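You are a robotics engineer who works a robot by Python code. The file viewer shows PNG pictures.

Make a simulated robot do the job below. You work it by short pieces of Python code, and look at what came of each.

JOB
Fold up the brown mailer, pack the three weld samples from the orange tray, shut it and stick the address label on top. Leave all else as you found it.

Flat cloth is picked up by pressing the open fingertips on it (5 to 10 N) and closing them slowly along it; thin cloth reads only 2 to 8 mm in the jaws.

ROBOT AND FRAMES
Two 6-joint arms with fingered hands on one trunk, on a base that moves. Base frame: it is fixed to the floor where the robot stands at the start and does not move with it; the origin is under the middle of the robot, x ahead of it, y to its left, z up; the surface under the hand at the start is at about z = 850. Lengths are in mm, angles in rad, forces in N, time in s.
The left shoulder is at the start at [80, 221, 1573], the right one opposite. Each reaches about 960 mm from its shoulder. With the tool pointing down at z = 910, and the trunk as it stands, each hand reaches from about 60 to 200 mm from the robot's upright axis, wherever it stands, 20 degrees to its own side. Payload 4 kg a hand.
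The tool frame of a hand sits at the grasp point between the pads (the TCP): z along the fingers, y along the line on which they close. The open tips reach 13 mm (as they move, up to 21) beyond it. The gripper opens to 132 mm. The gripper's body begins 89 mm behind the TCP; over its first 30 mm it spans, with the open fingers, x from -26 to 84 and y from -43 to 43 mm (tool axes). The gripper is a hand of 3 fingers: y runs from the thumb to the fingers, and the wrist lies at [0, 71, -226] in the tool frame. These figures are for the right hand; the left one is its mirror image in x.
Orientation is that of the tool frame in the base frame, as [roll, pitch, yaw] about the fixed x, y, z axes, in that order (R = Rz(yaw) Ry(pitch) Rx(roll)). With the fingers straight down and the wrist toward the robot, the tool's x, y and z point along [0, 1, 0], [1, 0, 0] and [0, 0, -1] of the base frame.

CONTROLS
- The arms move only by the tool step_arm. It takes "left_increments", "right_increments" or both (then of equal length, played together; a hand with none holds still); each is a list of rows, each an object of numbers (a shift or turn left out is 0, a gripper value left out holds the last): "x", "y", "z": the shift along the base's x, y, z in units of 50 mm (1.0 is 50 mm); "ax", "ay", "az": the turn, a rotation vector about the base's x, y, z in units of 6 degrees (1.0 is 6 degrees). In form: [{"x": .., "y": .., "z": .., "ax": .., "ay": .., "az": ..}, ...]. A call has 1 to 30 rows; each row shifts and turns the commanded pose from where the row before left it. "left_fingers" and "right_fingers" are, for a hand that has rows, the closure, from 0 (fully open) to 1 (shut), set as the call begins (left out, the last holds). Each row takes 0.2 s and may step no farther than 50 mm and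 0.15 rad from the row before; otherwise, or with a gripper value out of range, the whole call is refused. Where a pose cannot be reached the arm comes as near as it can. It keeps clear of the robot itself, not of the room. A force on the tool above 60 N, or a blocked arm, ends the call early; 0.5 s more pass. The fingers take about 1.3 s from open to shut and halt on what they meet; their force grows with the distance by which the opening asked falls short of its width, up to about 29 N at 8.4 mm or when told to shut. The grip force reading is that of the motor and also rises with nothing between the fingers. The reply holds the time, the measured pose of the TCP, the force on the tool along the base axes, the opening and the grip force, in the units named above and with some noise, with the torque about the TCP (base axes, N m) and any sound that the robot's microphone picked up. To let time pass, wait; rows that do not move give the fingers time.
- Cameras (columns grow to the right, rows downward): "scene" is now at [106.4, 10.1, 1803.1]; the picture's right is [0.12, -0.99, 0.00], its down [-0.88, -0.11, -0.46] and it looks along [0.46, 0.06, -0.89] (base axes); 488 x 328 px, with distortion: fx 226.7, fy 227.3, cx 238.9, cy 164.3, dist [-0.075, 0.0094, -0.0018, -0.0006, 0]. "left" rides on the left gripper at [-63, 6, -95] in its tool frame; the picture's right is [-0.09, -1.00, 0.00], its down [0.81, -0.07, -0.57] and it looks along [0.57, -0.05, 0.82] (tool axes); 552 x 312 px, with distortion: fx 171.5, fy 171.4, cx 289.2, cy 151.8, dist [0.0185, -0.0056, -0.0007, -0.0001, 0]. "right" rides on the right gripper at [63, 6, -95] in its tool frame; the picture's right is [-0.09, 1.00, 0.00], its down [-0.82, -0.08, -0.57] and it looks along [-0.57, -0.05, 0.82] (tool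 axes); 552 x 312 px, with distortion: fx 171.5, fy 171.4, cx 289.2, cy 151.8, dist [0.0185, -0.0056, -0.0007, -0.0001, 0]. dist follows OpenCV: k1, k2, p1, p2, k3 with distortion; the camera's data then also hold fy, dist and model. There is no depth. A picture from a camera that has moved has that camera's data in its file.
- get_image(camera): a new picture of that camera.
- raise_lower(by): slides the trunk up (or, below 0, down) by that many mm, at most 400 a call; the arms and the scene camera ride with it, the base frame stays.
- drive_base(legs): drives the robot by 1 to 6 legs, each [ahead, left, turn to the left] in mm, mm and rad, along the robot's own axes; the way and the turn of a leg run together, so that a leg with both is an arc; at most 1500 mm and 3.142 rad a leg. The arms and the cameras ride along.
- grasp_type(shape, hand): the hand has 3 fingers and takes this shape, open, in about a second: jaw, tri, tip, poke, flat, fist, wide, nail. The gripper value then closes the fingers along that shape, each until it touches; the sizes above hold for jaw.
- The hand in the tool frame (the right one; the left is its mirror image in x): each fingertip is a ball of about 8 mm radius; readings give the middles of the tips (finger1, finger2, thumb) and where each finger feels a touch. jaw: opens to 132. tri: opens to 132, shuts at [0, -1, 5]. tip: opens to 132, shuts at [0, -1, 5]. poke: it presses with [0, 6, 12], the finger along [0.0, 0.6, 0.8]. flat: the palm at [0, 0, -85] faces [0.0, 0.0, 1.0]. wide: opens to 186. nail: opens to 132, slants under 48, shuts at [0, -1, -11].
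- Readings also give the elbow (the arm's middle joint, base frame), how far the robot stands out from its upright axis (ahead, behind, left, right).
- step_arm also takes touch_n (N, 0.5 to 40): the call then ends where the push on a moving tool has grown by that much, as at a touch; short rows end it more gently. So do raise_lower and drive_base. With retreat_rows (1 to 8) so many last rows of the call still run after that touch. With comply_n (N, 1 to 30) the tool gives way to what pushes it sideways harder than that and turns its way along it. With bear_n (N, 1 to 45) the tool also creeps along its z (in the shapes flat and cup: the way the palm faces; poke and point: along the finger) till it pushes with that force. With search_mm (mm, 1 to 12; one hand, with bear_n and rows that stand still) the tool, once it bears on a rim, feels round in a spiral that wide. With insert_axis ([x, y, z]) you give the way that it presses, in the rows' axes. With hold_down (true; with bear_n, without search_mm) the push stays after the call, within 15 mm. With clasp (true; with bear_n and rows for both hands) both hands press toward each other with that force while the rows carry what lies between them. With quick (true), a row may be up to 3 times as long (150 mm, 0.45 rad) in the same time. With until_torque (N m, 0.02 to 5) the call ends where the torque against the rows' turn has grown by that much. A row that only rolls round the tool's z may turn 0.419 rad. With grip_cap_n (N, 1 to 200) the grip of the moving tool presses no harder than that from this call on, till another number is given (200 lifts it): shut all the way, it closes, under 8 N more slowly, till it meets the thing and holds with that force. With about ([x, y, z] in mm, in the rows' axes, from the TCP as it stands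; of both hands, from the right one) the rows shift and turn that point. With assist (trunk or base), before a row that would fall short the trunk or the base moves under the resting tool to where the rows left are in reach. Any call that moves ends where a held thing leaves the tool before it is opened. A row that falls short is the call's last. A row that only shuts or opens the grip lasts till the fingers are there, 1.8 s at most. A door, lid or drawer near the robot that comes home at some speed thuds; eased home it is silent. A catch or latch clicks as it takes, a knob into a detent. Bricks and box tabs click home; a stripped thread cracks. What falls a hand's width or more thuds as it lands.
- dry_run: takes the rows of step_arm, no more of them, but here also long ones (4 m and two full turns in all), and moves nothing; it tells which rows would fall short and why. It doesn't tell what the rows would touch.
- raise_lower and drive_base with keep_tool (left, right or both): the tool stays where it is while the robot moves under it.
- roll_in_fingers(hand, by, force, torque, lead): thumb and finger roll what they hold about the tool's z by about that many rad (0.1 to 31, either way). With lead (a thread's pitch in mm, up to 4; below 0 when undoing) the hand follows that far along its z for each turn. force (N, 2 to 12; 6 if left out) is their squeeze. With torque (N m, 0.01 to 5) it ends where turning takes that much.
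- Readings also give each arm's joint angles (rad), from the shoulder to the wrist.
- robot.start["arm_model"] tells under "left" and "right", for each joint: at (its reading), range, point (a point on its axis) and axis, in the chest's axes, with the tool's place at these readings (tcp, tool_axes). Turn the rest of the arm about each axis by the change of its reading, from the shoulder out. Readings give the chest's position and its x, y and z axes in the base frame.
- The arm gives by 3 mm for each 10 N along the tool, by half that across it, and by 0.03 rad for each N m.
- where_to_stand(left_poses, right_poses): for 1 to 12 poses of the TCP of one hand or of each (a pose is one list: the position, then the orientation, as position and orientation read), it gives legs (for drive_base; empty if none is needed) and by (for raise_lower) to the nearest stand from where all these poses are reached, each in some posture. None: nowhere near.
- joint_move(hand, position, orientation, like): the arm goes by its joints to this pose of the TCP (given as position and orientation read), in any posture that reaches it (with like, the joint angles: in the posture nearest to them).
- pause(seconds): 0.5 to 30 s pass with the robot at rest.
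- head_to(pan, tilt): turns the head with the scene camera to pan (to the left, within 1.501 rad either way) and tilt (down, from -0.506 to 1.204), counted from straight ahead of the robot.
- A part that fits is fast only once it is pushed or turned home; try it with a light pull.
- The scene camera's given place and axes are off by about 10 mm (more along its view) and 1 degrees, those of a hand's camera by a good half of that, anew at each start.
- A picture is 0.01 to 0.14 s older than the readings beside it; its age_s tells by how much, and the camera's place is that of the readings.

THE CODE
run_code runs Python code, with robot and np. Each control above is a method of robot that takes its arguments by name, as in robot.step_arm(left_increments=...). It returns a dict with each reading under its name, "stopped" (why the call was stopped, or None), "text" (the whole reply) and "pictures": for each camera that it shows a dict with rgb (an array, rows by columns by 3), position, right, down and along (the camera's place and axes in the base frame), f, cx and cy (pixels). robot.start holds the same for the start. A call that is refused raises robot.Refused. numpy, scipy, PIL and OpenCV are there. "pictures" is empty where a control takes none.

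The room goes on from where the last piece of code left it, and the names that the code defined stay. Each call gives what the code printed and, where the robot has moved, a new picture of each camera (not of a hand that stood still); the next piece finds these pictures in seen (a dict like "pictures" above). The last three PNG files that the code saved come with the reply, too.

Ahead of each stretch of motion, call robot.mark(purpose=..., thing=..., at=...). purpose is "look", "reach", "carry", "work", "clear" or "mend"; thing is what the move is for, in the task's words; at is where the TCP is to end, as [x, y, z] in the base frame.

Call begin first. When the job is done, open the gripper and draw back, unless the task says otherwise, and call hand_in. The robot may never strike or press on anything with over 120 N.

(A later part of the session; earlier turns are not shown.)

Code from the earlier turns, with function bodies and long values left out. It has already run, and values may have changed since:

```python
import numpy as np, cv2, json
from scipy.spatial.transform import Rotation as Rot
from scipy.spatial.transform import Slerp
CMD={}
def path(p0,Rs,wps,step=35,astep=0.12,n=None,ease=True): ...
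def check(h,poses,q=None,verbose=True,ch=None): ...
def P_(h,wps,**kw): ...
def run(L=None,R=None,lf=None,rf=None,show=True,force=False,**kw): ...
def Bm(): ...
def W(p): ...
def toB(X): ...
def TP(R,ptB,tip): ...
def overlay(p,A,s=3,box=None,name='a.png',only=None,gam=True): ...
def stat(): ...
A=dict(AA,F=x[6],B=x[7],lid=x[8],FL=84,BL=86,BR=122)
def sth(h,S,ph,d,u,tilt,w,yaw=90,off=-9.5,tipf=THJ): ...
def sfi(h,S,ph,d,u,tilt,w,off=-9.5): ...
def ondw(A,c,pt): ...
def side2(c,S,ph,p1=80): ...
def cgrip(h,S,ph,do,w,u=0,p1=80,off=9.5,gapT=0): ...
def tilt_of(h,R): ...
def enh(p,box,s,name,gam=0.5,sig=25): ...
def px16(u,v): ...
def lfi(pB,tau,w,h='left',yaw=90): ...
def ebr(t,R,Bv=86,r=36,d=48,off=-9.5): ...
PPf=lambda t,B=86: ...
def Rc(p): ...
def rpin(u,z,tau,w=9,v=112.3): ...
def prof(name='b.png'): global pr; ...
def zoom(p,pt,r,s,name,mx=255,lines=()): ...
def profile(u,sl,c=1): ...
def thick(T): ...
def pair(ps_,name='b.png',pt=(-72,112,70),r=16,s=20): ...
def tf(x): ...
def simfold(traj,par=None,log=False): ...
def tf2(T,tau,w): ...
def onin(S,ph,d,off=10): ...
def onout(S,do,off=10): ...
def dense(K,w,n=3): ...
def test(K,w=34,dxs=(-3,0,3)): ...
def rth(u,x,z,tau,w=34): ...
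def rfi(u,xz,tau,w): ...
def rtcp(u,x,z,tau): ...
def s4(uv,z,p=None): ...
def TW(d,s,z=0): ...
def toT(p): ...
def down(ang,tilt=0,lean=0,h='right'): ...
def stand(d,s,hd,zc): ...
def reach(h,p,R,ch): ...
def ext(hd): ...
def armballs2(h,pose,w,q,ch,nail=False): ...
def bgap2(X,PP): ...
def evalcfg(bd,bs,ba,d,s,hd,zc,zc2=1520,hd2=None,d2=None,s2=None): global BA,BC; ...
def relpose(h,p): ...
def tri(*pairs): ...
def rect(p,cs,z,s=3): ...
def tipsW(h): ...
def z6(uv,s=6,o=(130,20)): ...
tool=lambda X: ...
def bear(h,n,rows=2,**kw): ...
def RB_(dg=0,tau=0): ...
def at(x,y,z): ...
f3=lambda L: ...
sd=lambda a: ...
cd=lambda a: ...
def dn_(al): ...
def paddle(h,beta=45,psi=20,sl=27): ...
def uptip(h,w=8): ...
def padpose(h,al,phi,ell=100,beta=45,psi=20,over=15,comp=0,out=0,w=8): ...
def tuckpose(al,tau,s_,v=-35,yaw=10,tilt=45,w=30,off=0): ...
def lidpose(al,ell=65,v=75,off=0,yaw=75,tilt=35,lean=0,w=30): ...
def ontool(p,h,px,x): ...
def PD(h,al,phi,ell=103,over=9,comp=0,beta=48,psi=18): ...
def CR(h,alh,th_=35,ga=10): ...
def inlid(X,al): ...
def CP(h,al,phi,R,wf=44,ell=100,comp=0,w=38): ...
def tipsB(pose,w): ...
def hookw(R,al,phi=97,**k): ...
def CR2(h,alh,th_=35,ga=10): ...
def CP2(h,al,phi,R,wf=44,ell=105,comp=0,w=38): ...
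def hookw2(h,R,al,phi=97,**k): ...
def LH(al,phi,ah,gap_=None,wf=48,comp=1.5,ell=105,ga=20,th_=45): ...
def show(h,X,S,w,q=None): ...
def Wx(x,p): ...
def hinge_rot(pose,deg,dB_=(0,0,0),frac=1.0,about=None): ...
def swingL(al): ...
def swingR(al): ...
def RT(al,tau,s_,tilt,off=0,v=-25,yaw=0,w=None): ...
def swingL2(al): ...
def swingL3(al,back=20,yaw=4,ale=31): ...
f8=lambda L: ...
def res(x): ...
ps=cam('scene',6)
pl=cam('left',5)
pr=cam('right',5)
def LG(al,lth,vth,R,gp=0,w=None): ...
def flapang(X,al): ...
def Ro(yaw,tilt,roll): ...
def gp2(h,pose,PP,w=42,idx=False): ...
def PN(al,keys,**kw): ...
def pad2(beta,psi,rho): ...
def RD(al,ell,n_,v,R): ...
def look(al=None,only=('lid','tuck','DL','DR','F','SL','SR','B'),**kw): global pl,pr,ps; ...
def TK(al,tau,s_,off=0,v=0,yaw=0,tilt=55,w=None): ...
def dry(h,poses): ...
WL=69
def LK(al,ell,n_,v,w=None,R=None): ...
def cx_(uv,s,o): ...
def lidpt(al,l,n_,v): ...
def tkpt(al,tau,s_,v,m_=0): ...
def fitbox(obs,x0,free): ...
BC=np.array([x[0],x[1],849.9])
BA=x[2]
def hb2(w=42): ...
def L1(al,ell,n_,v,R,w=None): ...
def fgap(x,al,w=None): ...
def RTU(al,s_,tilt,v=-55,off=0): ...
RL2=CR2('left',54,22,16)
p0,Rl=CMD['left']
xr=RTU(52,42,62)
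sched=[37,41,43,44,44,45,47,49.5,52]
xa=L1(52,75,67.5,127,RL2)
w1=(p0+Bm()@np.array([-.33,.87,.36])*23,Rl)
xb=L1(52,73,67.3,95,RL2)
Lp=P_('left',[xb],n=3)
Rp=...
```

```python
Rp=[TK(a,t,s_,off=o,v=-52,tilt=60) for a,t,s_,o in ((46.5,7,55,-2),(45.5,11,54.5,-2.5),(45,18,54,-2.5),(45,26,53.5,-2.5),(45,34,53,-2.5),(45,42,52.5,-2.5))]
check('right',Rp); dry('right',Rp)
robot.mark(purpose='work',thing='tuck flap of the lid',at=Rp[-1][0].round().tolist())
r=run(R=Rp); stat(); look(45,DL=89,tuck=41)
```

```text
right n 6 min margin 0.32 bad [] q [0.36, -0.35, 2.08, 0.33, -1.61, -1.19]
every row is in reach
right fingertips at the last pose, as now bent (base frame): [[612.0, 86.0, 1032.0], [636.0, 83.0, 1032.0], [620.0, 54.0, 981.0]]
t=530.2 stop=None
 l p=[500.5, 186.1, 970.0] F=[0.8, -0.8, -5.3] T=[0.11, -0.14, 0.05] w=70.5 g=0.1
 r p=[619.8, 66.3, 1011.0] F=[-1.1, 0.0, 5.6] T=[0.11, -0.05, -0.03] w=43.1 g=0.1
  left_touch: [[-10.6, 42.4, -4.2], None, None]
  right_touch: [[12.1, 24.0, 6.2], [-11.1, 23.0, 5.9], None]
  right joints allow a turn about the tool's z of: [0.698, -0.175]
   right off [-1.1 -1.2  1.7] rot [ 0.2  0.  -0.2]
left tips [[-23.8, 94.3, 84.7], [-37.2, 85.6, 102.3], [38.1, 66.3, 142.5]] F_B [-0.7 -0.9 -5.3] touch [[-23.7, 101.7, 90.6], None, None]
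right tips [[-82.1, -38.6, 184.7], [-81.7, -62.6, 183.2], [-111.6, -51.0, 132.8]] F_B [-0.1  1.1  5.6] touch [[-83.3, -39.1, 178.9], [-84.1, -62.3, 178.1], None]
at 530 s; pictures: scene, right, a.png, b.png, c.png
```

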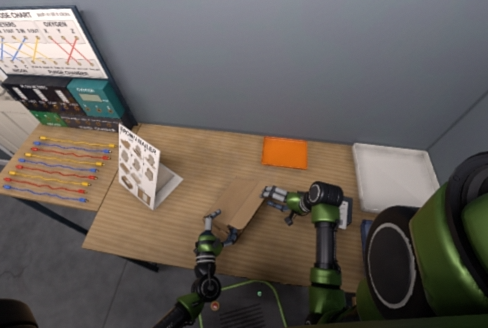

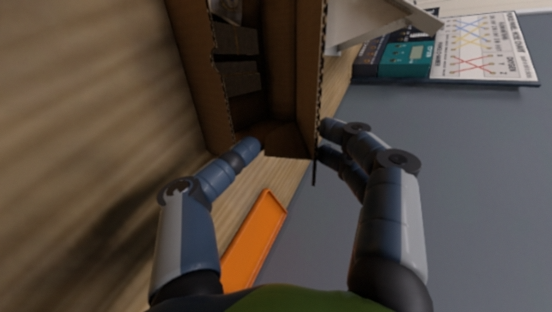

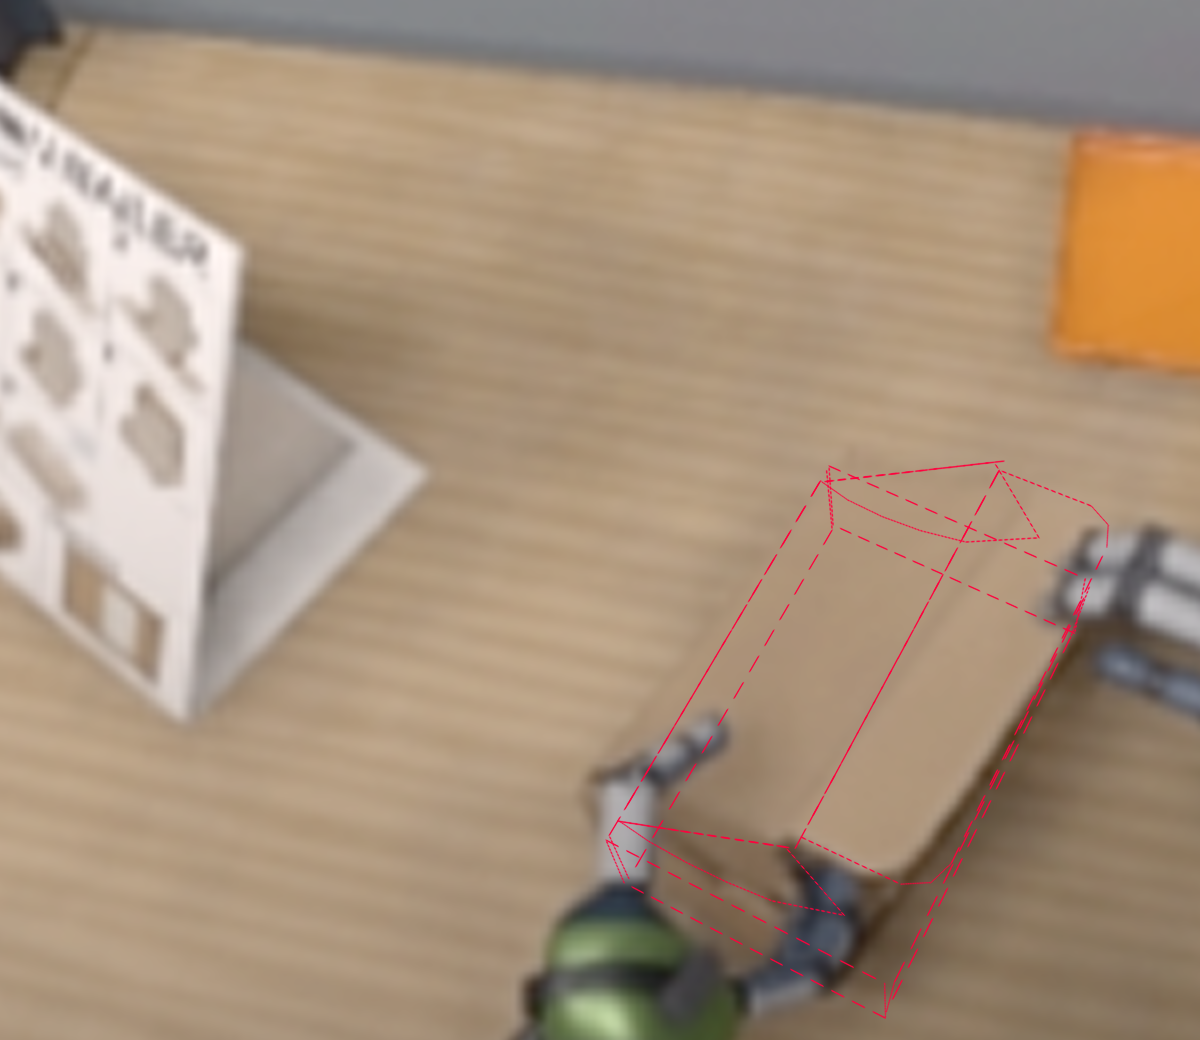

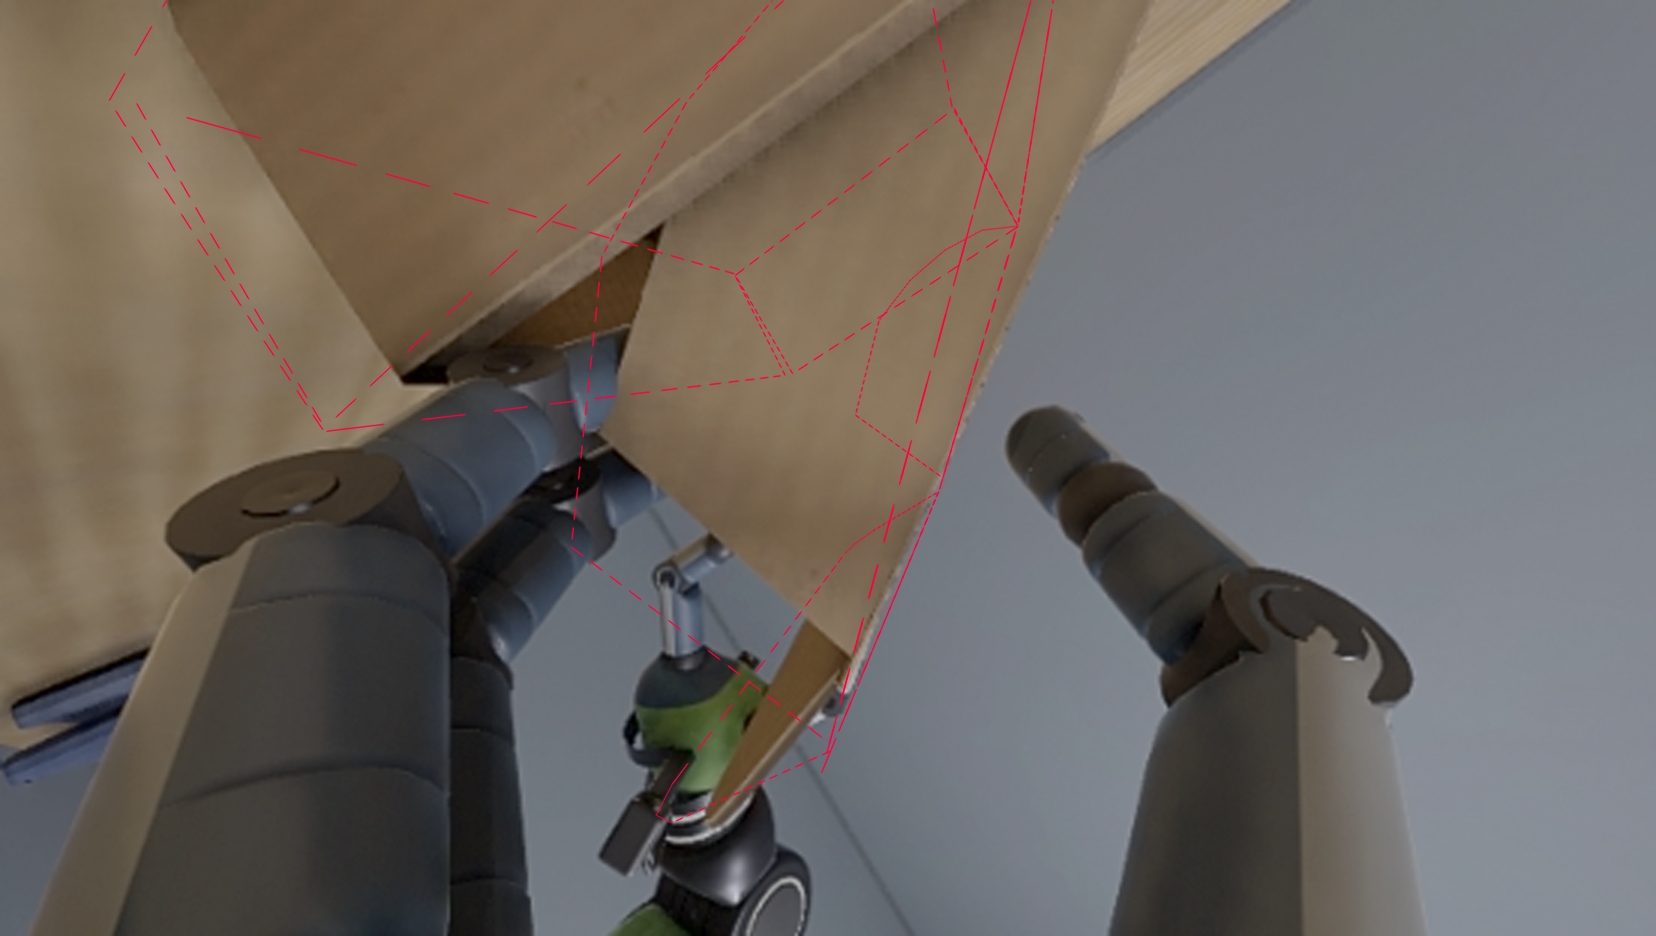

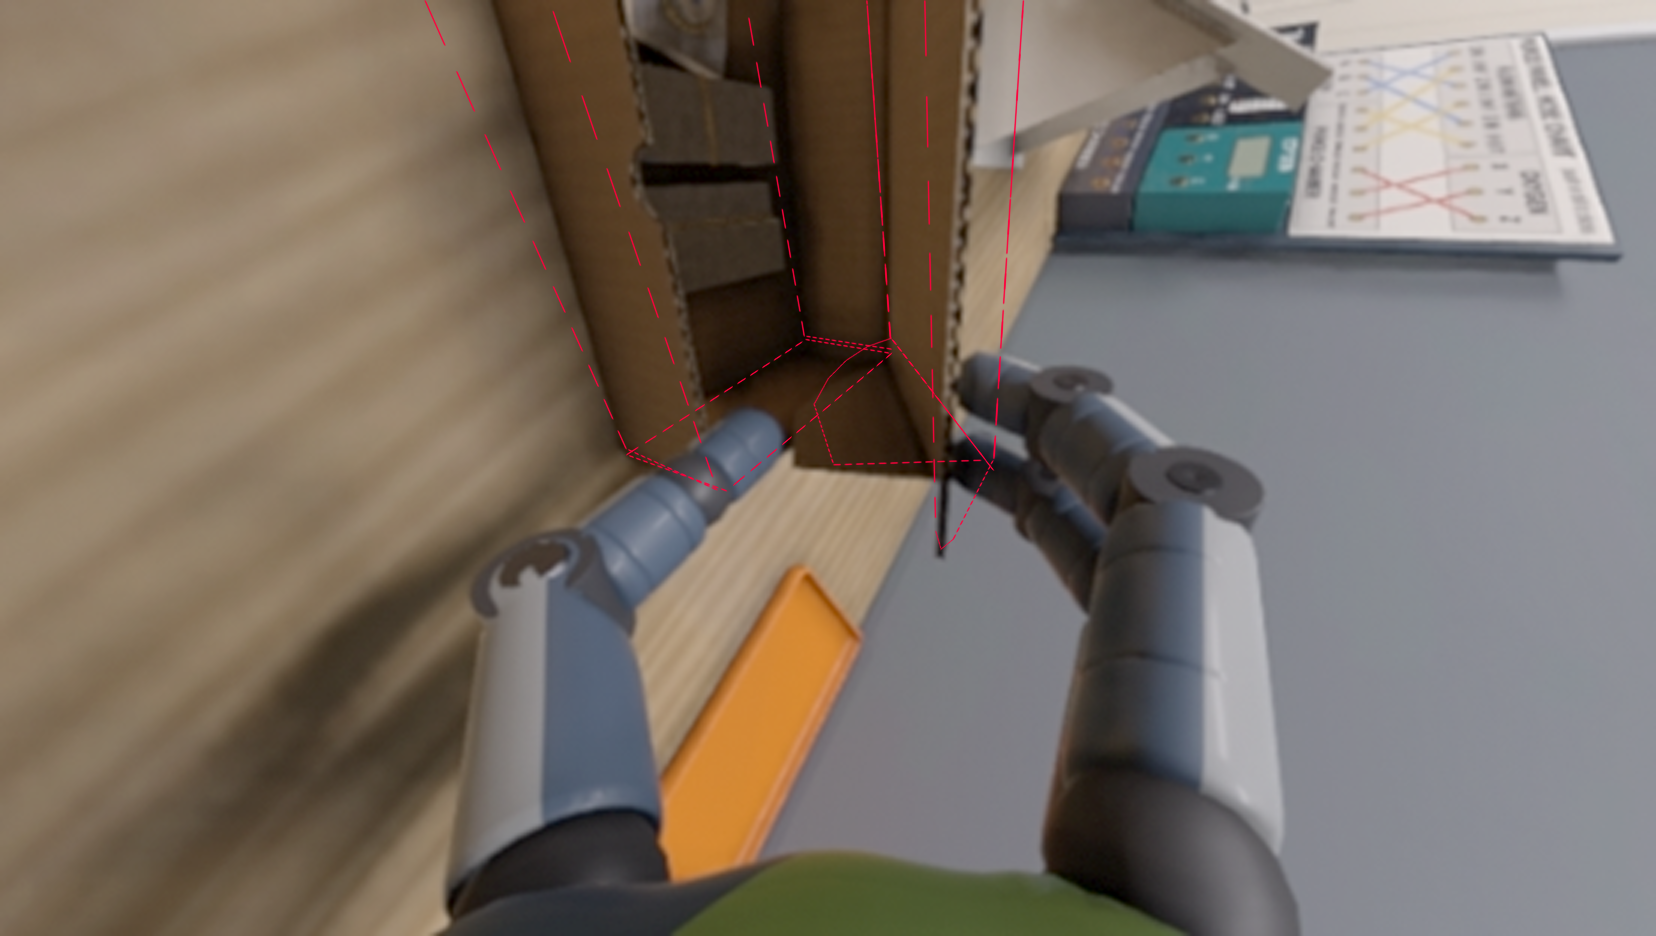

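```python
obs=[(pl,f3((402,378)),(-75,117,71),1),(pl,f3((600,435)),lambda x:lidpt(x[3],120,59,105),1),(pl,f3((850,657)),lambda x:lidpt(x[3],144,0,105),1),
 (pr,f3((628,455)),(-75.5,-113,0),1),(pr,f3((645,145)),(-78,11,68),.7),(pr,f3((655,215)),(-78,-11,68),.7),(pr,f3((808,355)),(72.5,-107.5,3),1),(pr,f3((935,478)),lambda x:lidpt(x[3],143,1,-104),1),
 (ps,f8((590,778)),(75,113,70),.7),(pl,f3((712,825)),lambda x:tkpt(x[3],x[4],59,93),.5)]
x=fitbox(obs,[BC[0],BC[1],BA-6,36,8],[0,1,2,3,4]); print(toB([x[0],x[1],850]))
BC=np.array([x[0],x[1],849.9]); BA=x[2]; A.update(lid=180-A['B']-x[3],tuck=x[4],DL=89,DR=89)
overlay(ps,A,s=8,box=(130,120,280,250),name='a.png',only=['lid','tuck','F','SL','SR']); overlay(pl,A,s=3,name='b.png',only=['lid','tuck','DL','SL','SL1']); overlay(pr,A,s=3,name='c.png',only=['lid','tuck','DR','F','SR','B'])
stat(); print(inlid(toB(tipsW('left')),x[3]).round(1), inlid(toB(tipsW('right')),x[3]).round(1))
```

```text
fit [592.4 183.2  75.9  37.5  12.4] res [-0.4, -3.3, 1.7, -1.5, -2.5, 3.1, -2.5, -1.7, -0.4, 1.5, 1.3, 3.5, -0.5, -0.7, 2.1, 0.8, -0.5, 0.2, -0.2, 0.3]
[11.8 -8.8  0.1]
left tips [[-47.3, 98.4, 84.7], [-59.6, 88.1, 102.3], [17.4, 77.6, 142.5]] F_B [-0.6 -1.  -5.3] touch [[-48.0, 105.6, 90.6], None, None]
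right tips [[-89.8, -40.4, 184.7], [-86.6, -64.2, 183.2], [-117.7, -56.2, 132.8]] F_B [-0.3  1.1  5.6] touch [[-90.9, -41.0, 178.9], [-89.1, -64.1, 178.1], None]
[[106.5  61.8  98.4]
 [126.9  55.3  88.1]
 [ 90.2 -23.4  77.6]] [[201.1   8.3 -40.4]
 [197.6   7.5 -64.2]
 [191.7  66.4 -56.2]]
at 530 s; pictures: a.png, b.png, c.png
```

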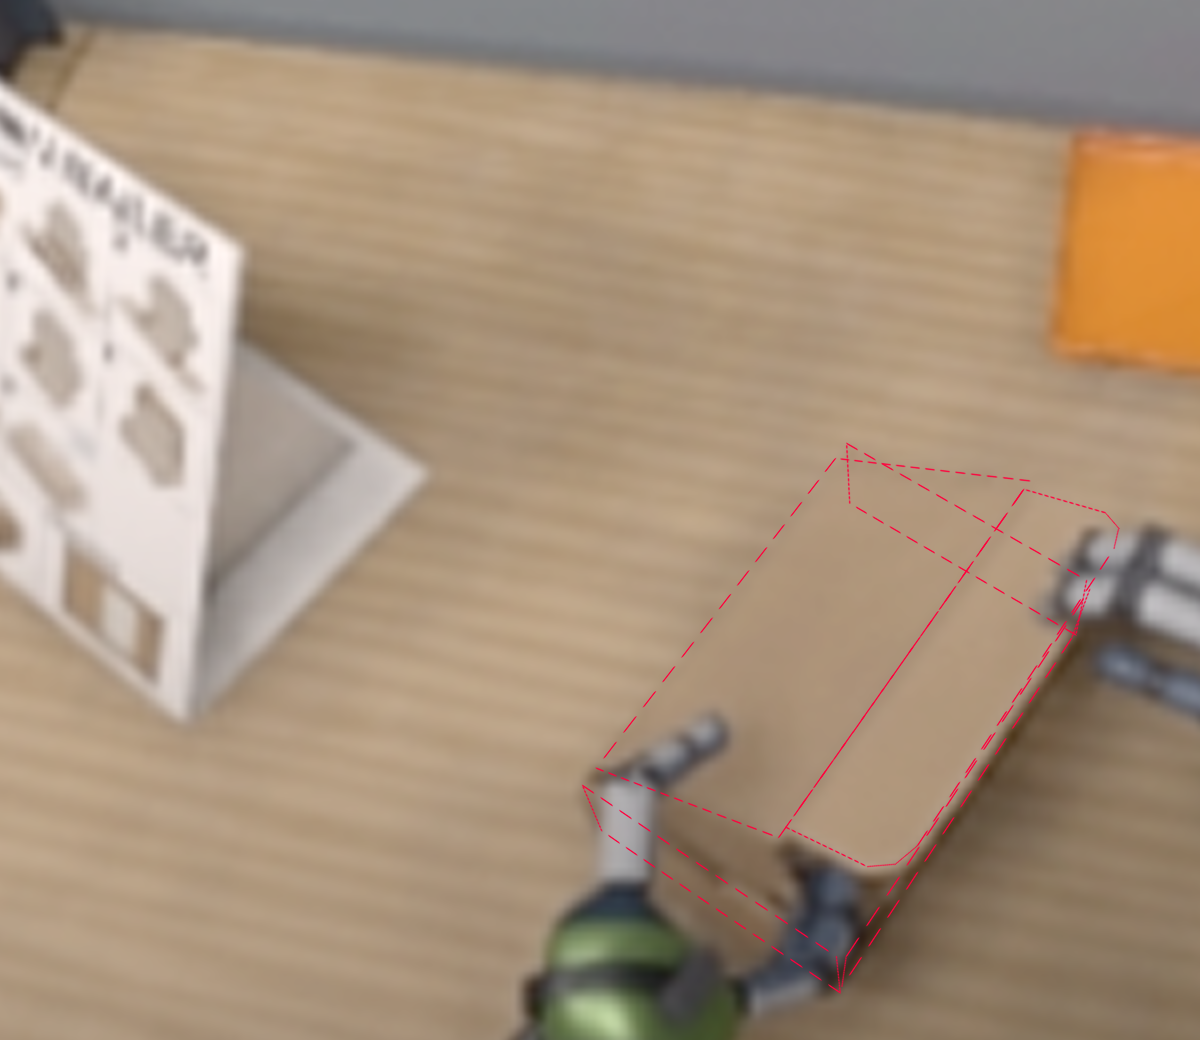

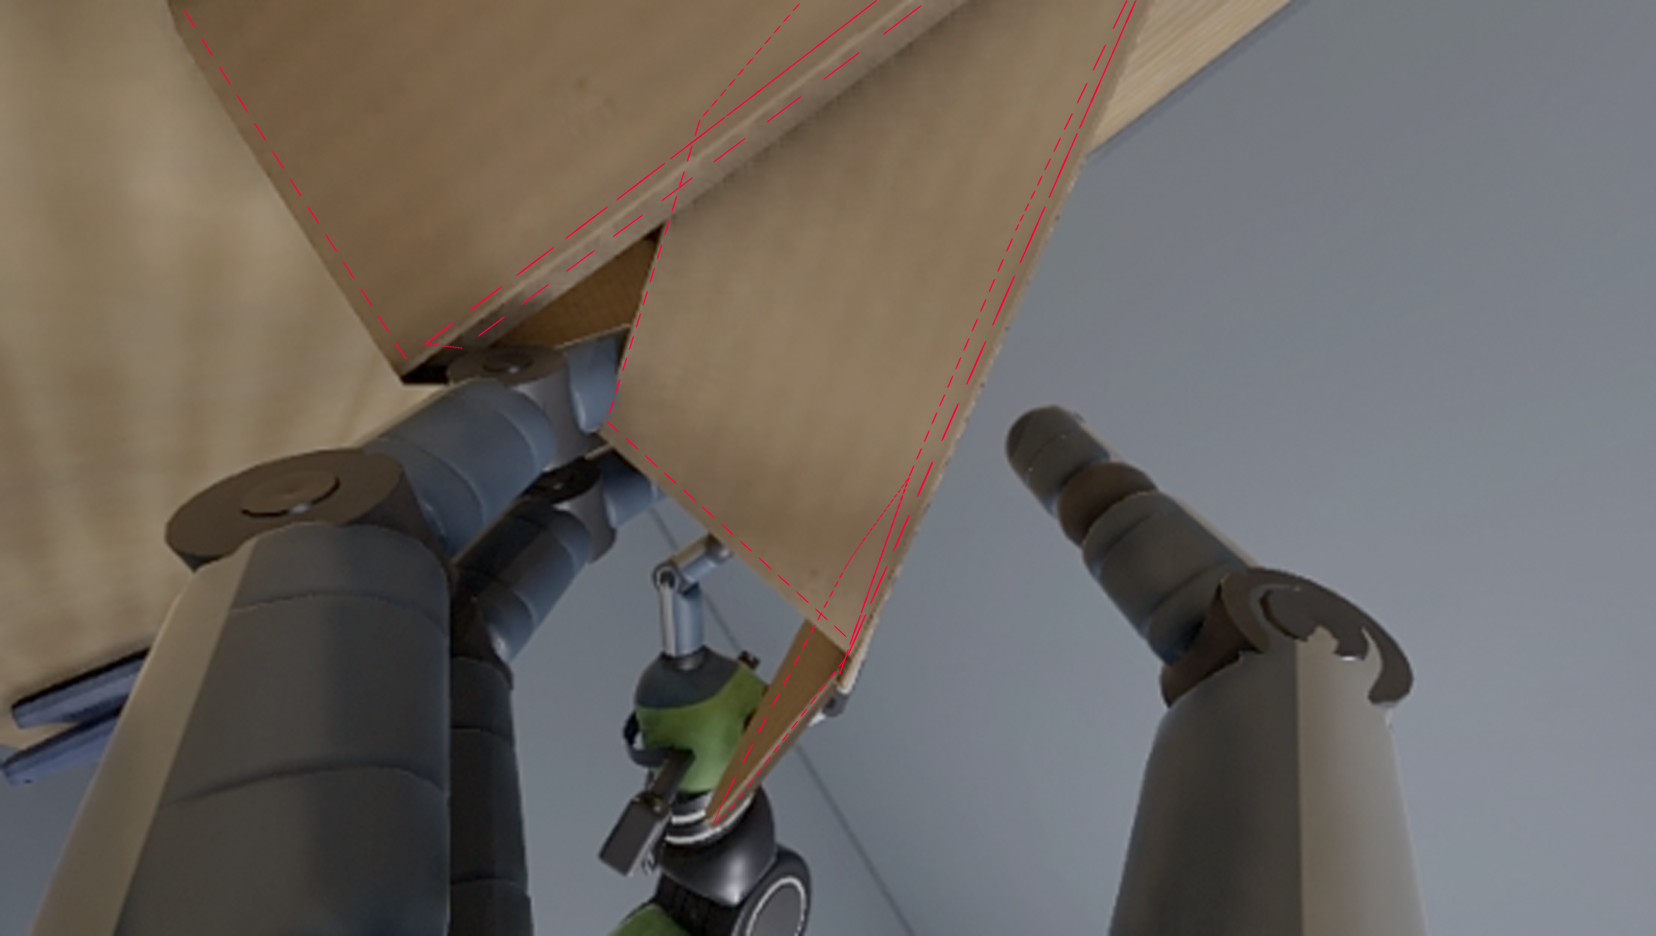

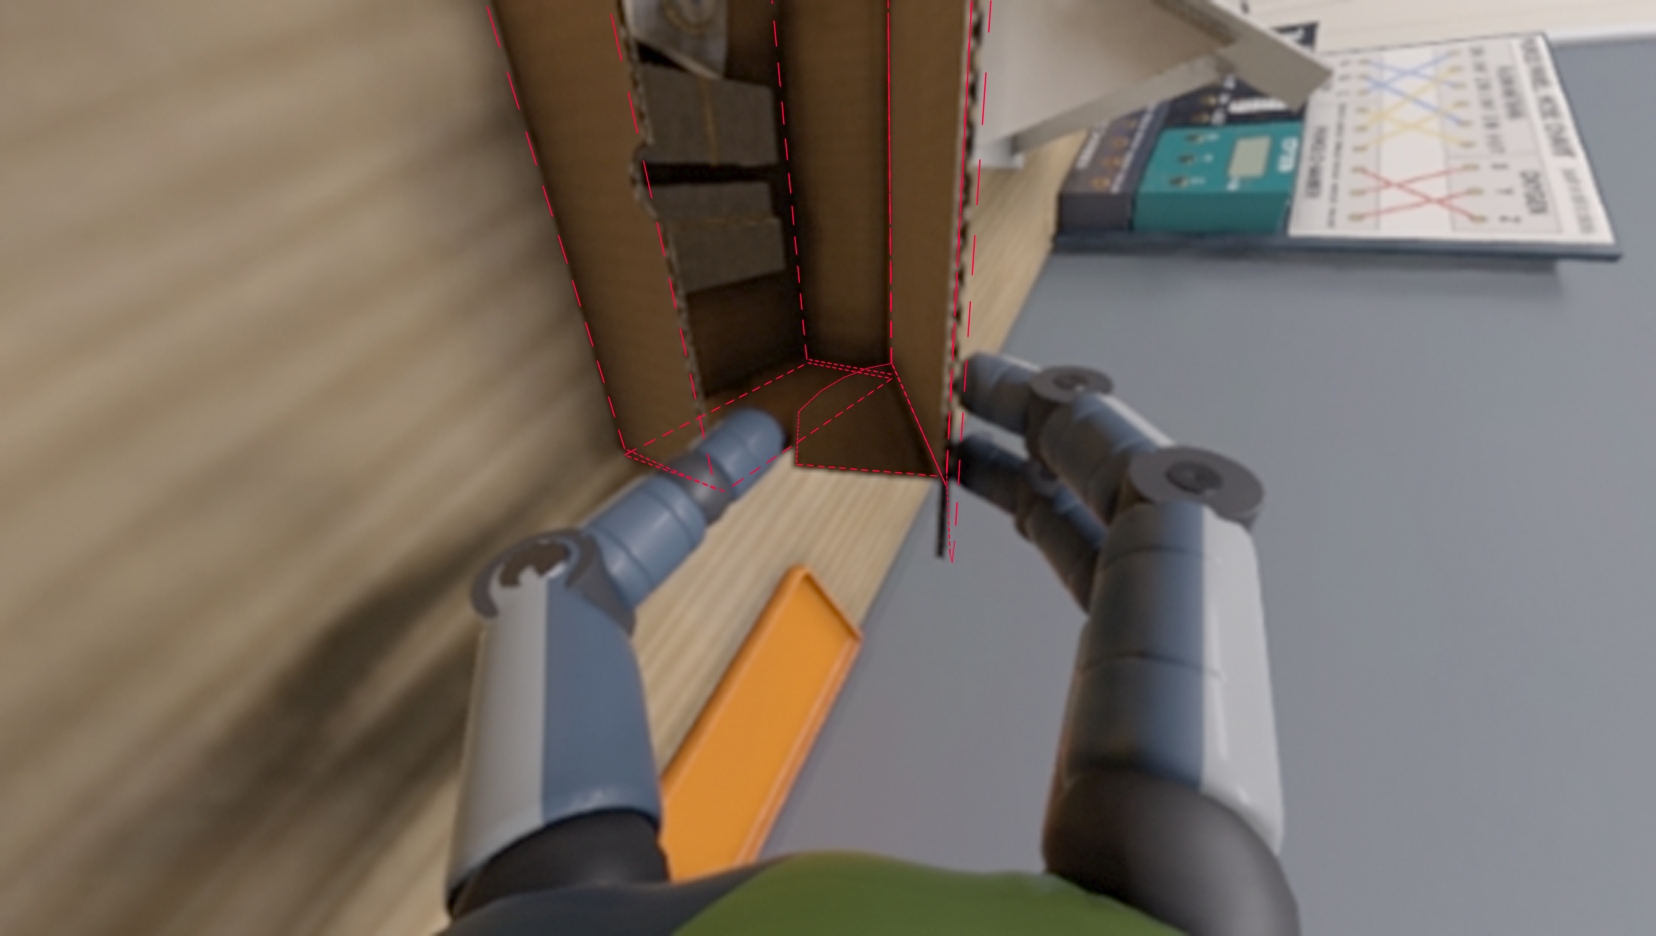

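```python
RL3=CR2('left',45,22,16)
def L1B(pt,R,w=None):
    F=np.array([[12,(w or WL)/2+8,5],[-12,(w or WL)/2+8,5]]); k=np.argmax((F@R.T)@(Bm()@[0,1,0])); return (TP(R,pt,F[k]),R)
xb=L1B((-35,95,78.5),RL3)
for a in (42,43,44): print(a,inlid(tipsB(xb,WL),a).round(0).tolist(),fgap(xb,a))
H_=hb2(WL).copy(); H_[:,0]*=-1; print(np.c_[toB(xb[0]+H_[:,:3]@xb[1].T),H_[:,3]][[0,2,4,6,8,12,14,16,18,20,24]].round(1))
check('left',[xb]); dry('left',path(*CMD['left'],[xb]))
for v in (-52,-68):
  for tilt in (55,60):
    print(v,tilt); dry('right',[TK(44,3,54,off=0,v=v,tilt=tilt)]+[TK(43,t,52,v=v,tilt=tilt) for t in (20,40,60,80,100)]+[TK(a,t,48,v=v,tilt=tilt) for a,t in ((35,100),(25,105),(18,103))])
```

```text
42 [[110.0, 68.0, 86.0], [88.0, 66.0, 95.0], [95.0, -16.0, 68.0]] [{'lid': 56.9, 'DL': 1.6, 'SL1': -0.4}, {'lid': 58.2, 'DL': 4.1, 'SL1': 13.4}, {'lid': 5.7, 'DL': 27.2, 'SL1': 75.4}]
43 [[109.0, 70.0, 86.0], [87.0, 68.0, 95.0], [95.0, -14.0, 68.0]] [{'lid': 58.5, 'DL': 3.2, 'SL1': -0.4}, {'lid': 60.2, 'DL': 6.0, 'SL1': 13.4}, {'lid': 4.0, 'DL': 25.4, 'SL1': 75.4}]
44 [[108.0, 72.0, 86.0], [86.0, 69.0, 95.0], [96.0, -12.0, 68.0]] [{'lid': 60.0, 'DL': 4.8, 'SL1': -0.4}, {'lid': 62.0, 'DL': 8.0, 'SL1': 13.4}, {'lid': 2.3, 'DL': 23.6, 'SL1': 75.4}]
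[[-35.   95.   78.5   8. ]
 [-39.8 105.7  79.2   8.8]
 [-44.5 116.4  79.8   9.5]
 [-46.4 132.4  87.4  10.8]
 [-48.2 148.4  95.   12. ]
 [-52.5  86.4  92.5   8. ]
 [-57.3  97.1  93.1   8.8]
 [-62.  107.8  93.8   9.5]
 [-63.9 123.8 101.4  10.8]
 [-65.7 139.7 108.9  12. ]
 [ 14.7  67.6 144.3   8.5]]
left n 1 min margin 0.65 bad [] q [-0.85, -0.46, 1.66, -2.21, -0.72, -0.22]
every row is in reach
left fingertips at the last pose, as now bent (base frame): [[491.0, 171.0, 928.0], [496.0, 153.0, 943.0], [531.0, 214.0, 995.0]]
-52 55
every row is in reach
right fingertips at the last pose, as now bent (base frame): [[613.0, 97.0, 917.0], [636.0, 90.0, 916.0], [616.0, 60.0, 868.0]]
-52 60
right hand would fall short: row 3, 4 (row 3: the arm would meet the robot's body; short by 8.0 mm and 0.0 rad; another posture of the arm reaches the last pose; with assist the robot looks for a place from which the rows are in reach)
right fingertips at the last pose, as now bent (base frame): [[613.0, 97.0, 917.0], [636.0, 90.0, 916.0], [617.0, 64.0, 866.0]]
-68 55
every row is in reach
right fingertips at the last pose, as now bent (base frame): [[629.0, 93.0, 917.0], [652.0, 86.0, 916.0], [631.0, 56.0, 868.0]]
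-68 60
every row is in reach
right fingertips at the last pose, as now bent (base frame): [[628.0, 93.0, 917.0], [652.0, 86.0, 916.0], [632.0, 60.0, 866.0]]
at 530 s; pictures: scene
```

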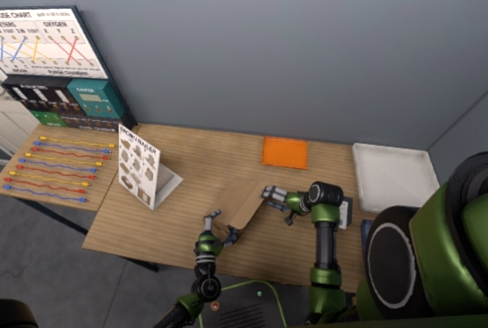

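```python
Rp=P_('right',[TK(44,3,54,off=0,v=-52,tilt=54)],n=4)
sl3=Slerp([0,1],Rot.from_matrix([CMD['left'][1],RL3]))
Lp=[L1B(p,sl3(t).as_matrix()) for p,t in (((-47,98,83),.1),((-46,97.5,82),.3),((-42,96.5,81.5),.6),((-36,95.5,81),.85),((-33,95,79),1),((-33,95,75.5),1))]
check('left',Lp); check('right',Rp)
robot.mark(purpose='mend',thing='lid of the mailer, to prop it for folding the tuck flap',at=Lp[-1][0].round().tolist())
r=run(L=Lp,R=Rp); stat(); look(44,DL=89,tuck=3)
```

```text
left n 6 min margin 0.63 bad [] q [-0.84, -0.46, 1.65, -2.23, -0.71, -0.2]
right n 4 min margin 0.27 bad [] q [0.18, -0.33, 2.21, 0.2, -1.73, -0.88]
t=533.3 stop=None
 l p=[507.8, 189.0, 965.7] F=[-0.1, 0.2, 7.0] T=[-0.12, 0.32, -0.01] w=68.9 g=0.0
 r p=[621.0, 86.8, 1041.4] F=[0.8, 0.0, 0.1] T=[0.0, 0.03, 0.02] w=41.7 g=0.2
  left_touch: [[-16.7, 58.3, -10.7], None, None]
  left joints allow a turn about the tool's z of: [0.349, -5.411]
  right joints allow a turn about the tool's z of: [0.698, -1.745]
   left off [-0.5 -1.6  2.2] rot [-0.3  0.2  0.1]
   right off [-1.  -0.5 -1. ] rot [ 0.   0.1 -0.3]
left tips [[-34.3, 95.0, 79.1], [-51.8, 86.7, 92.2], [16.6, 66.8, 143.1]] F_B [0.2 0.1 7. ] touch [[-43.6, 115.1, 71.4], None, None]
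right tips [[-65.7, -39.3, 212.5], [-65.4, -62.7, 211.4], [-100.6, -51.0, 164.6]] F_B [ 0.2 -0.8  0.1] touch None
at 533 s; pictures: scene, right, left, a.png, b.png, c.png
```

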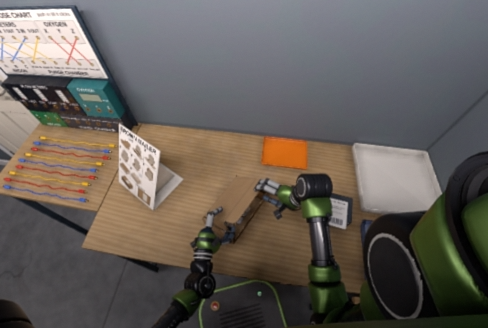

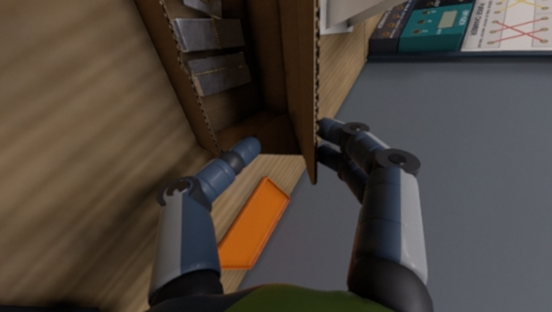

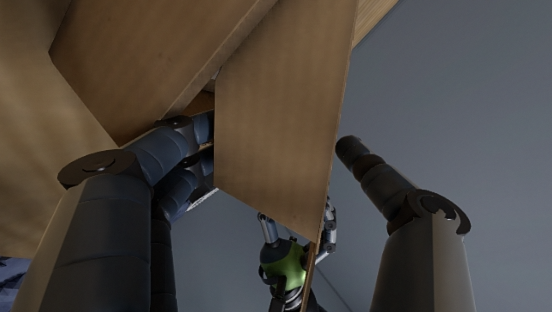

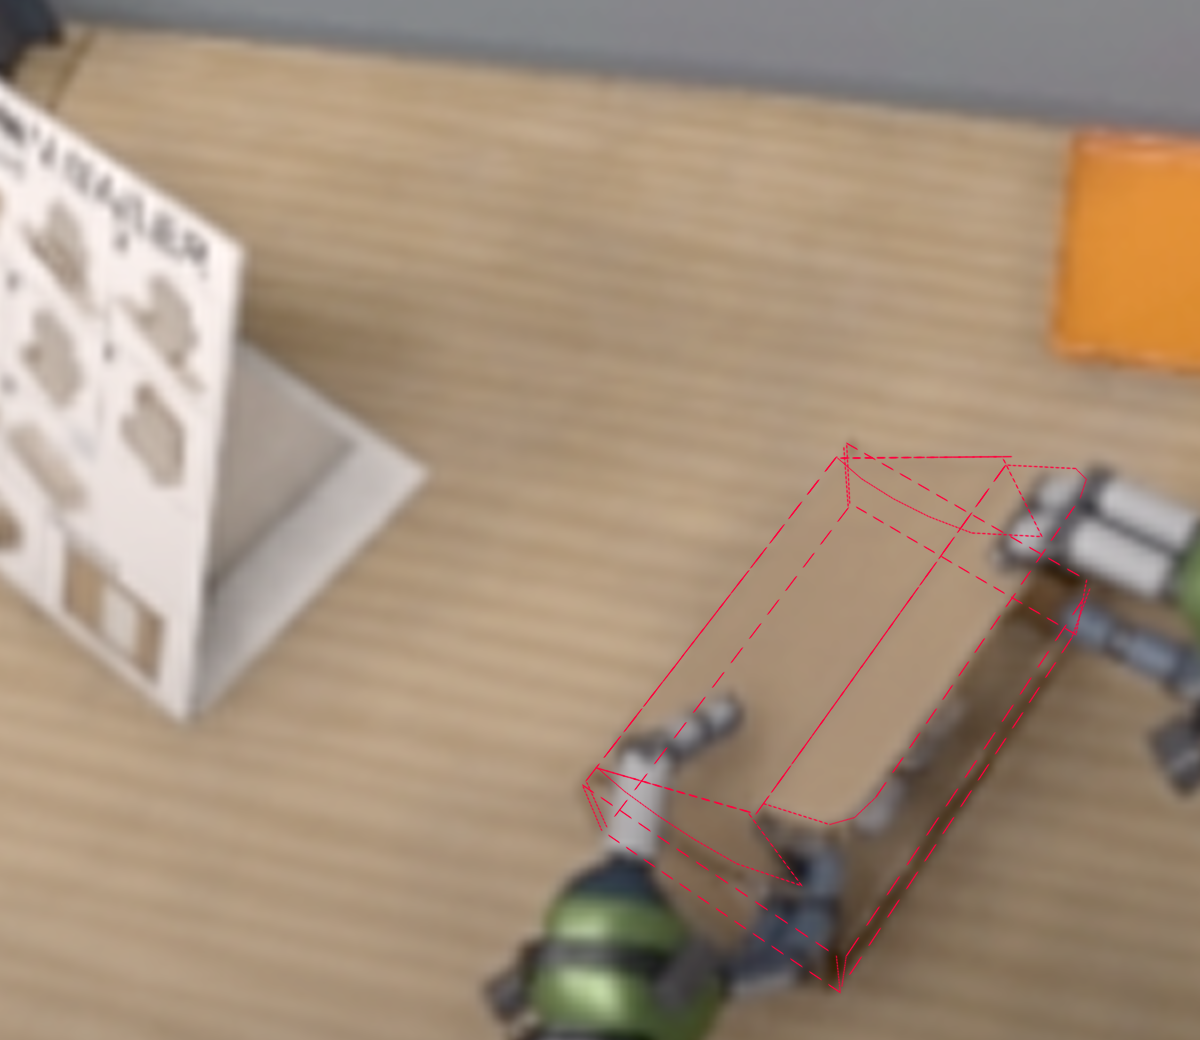

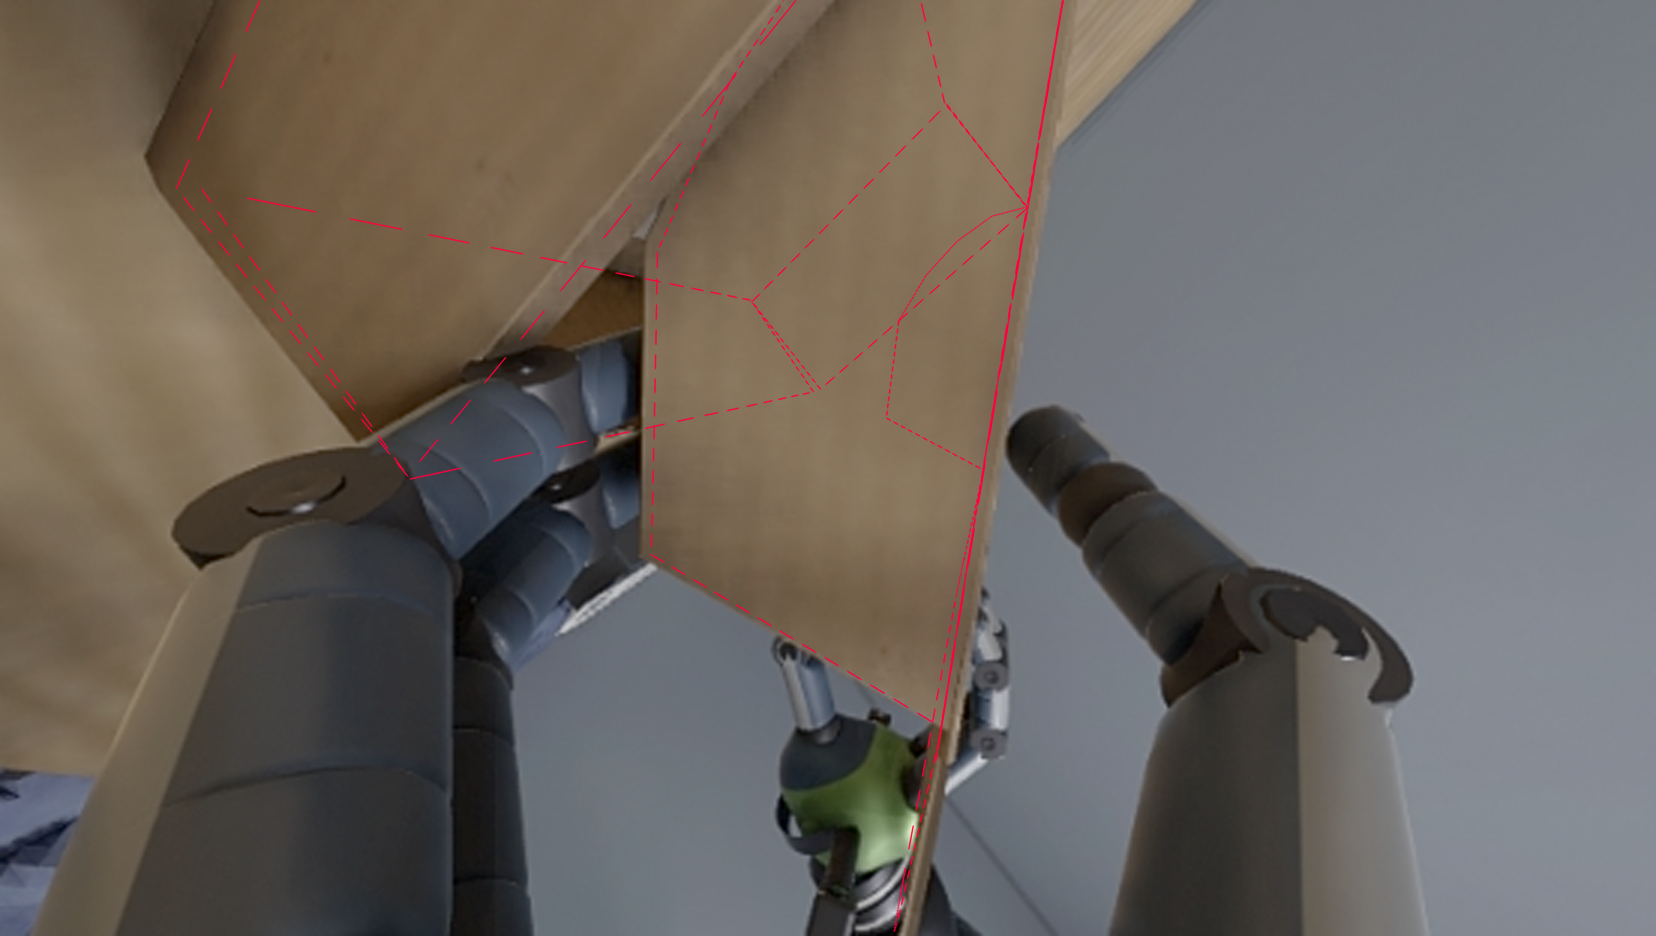

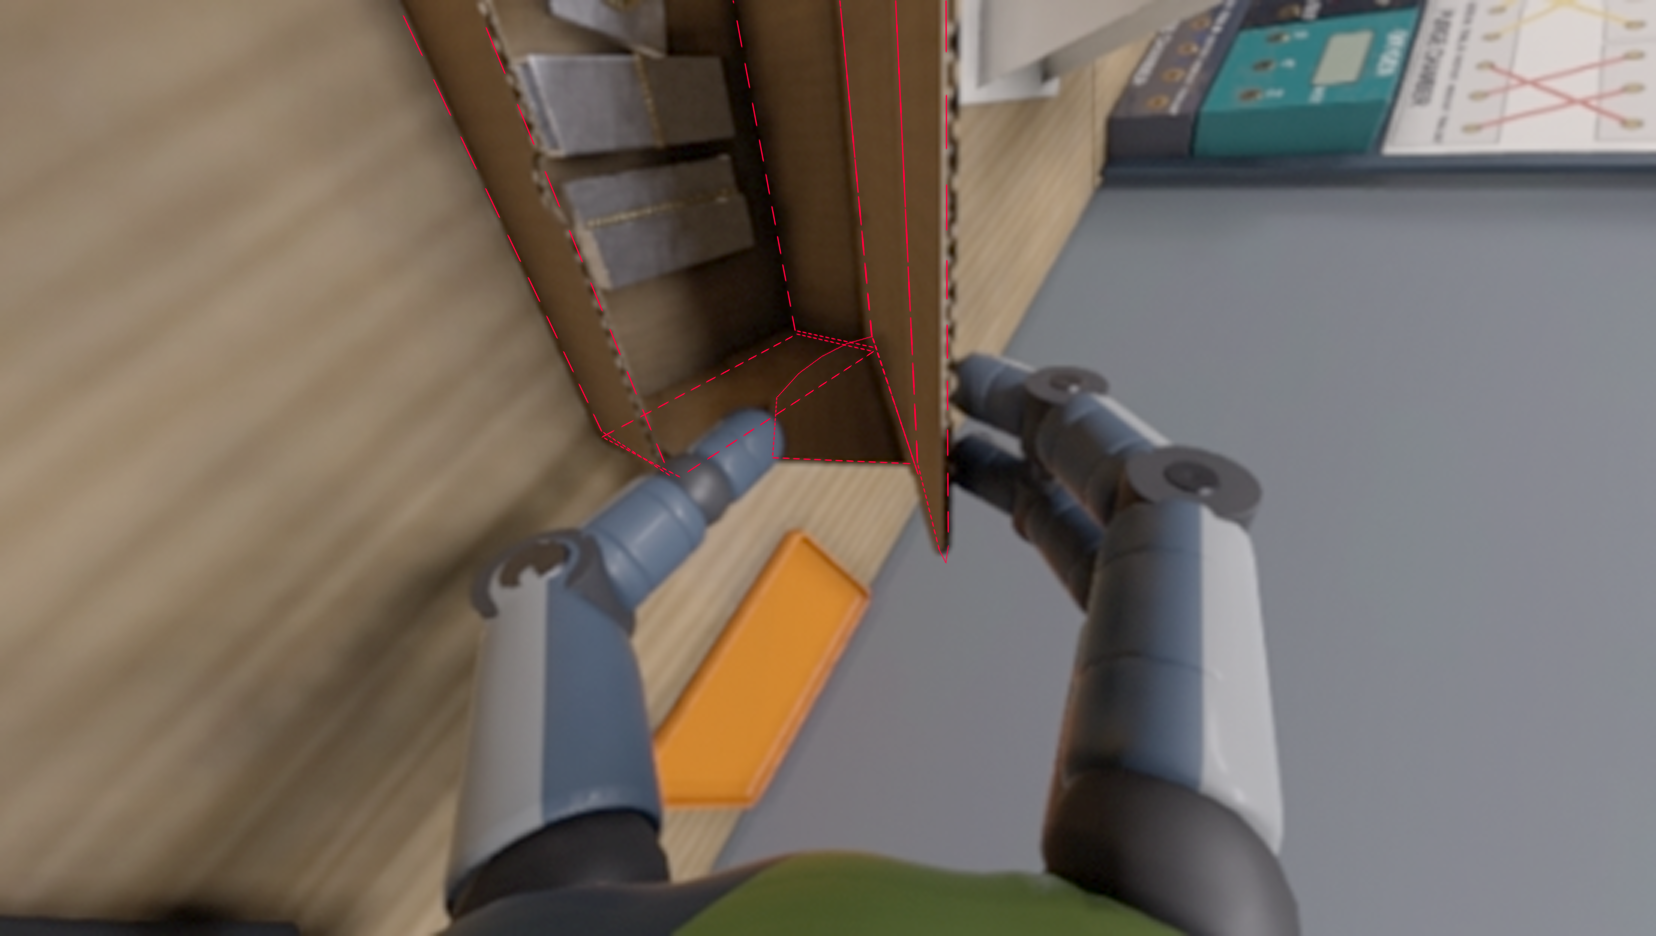

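```python
Rp=[TK(a,t,s_,off=o,v=-52,tilt=54) for a,t,s_,o in ((42,4,54,-1),(41,8,54,-2),(40.3,13,54,-2.5),(40,20,53,-3),(40,28,52,-3),(40,36,51,-3))]
check('right',Rp); dry('right',Rp)
robot.mark(purpose='work',thing='tuck flap of the lid',at=Rp[-1][0].round().tolist())
r=run(R=Rp); stat(); look(40,DL=89,tuck=35)
```

```text
right n 6 min margin 0.29 bad [] q [0.26, -0.38, 2.13, 0.2, -1.62, -0.98]
every row is in reach
right fingertips at the last pose, as now bent (base frame): [[610.0, 87.0, 1022.0], [634.0, 81.0, 1022.0], [613.0, 50.0, 975.0]]
t=535.2 stop=None
 l p=[508.0, 189.2, 966.1] F=[1.0, 0.7, 8.4] T=[-0.16, 0.3, 0.03] w=69.8 g=0.1
 r p=[617.7, 62.4, 1003.4] F=[-1.0, 2.5, 5.1] T=[0.06, -0.05, 0.01] w=42.5 g=0.1
  left_touch: [[-17.4, 59.7, -10.4], None, None]
  right_touch: [[12.3, 24.9, 8.2], [-10.7, 25.1, 8.4], None]
  right joints allow a turn about the tool's z of: [0.873, -1.222]
   right off [ 1.2 -2.9  1.1] rot [ 0.4  0.  -0. ]
left tips [[-35.1, 94.5, 77.5], [-52.8, 87.2, 91.5], [16.8, 66.7, 143.5]] F_B [ 0.9 -0.8  8.4] touch [[-43.9, 115.2, 70.2], None, None]
right tips [[-88.1, -42.1, 175.2], [-88.0, -66.6, 175.6], [-124.9, -53.8, 126.5]] F_B [2.2 1.6 5.1] touch [[-89.9, -41.6, 169.0], [-89.6, -64.6, 169.0], None]
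at 535 s; pictures: scene, right, a.png, b.png, c.png
```

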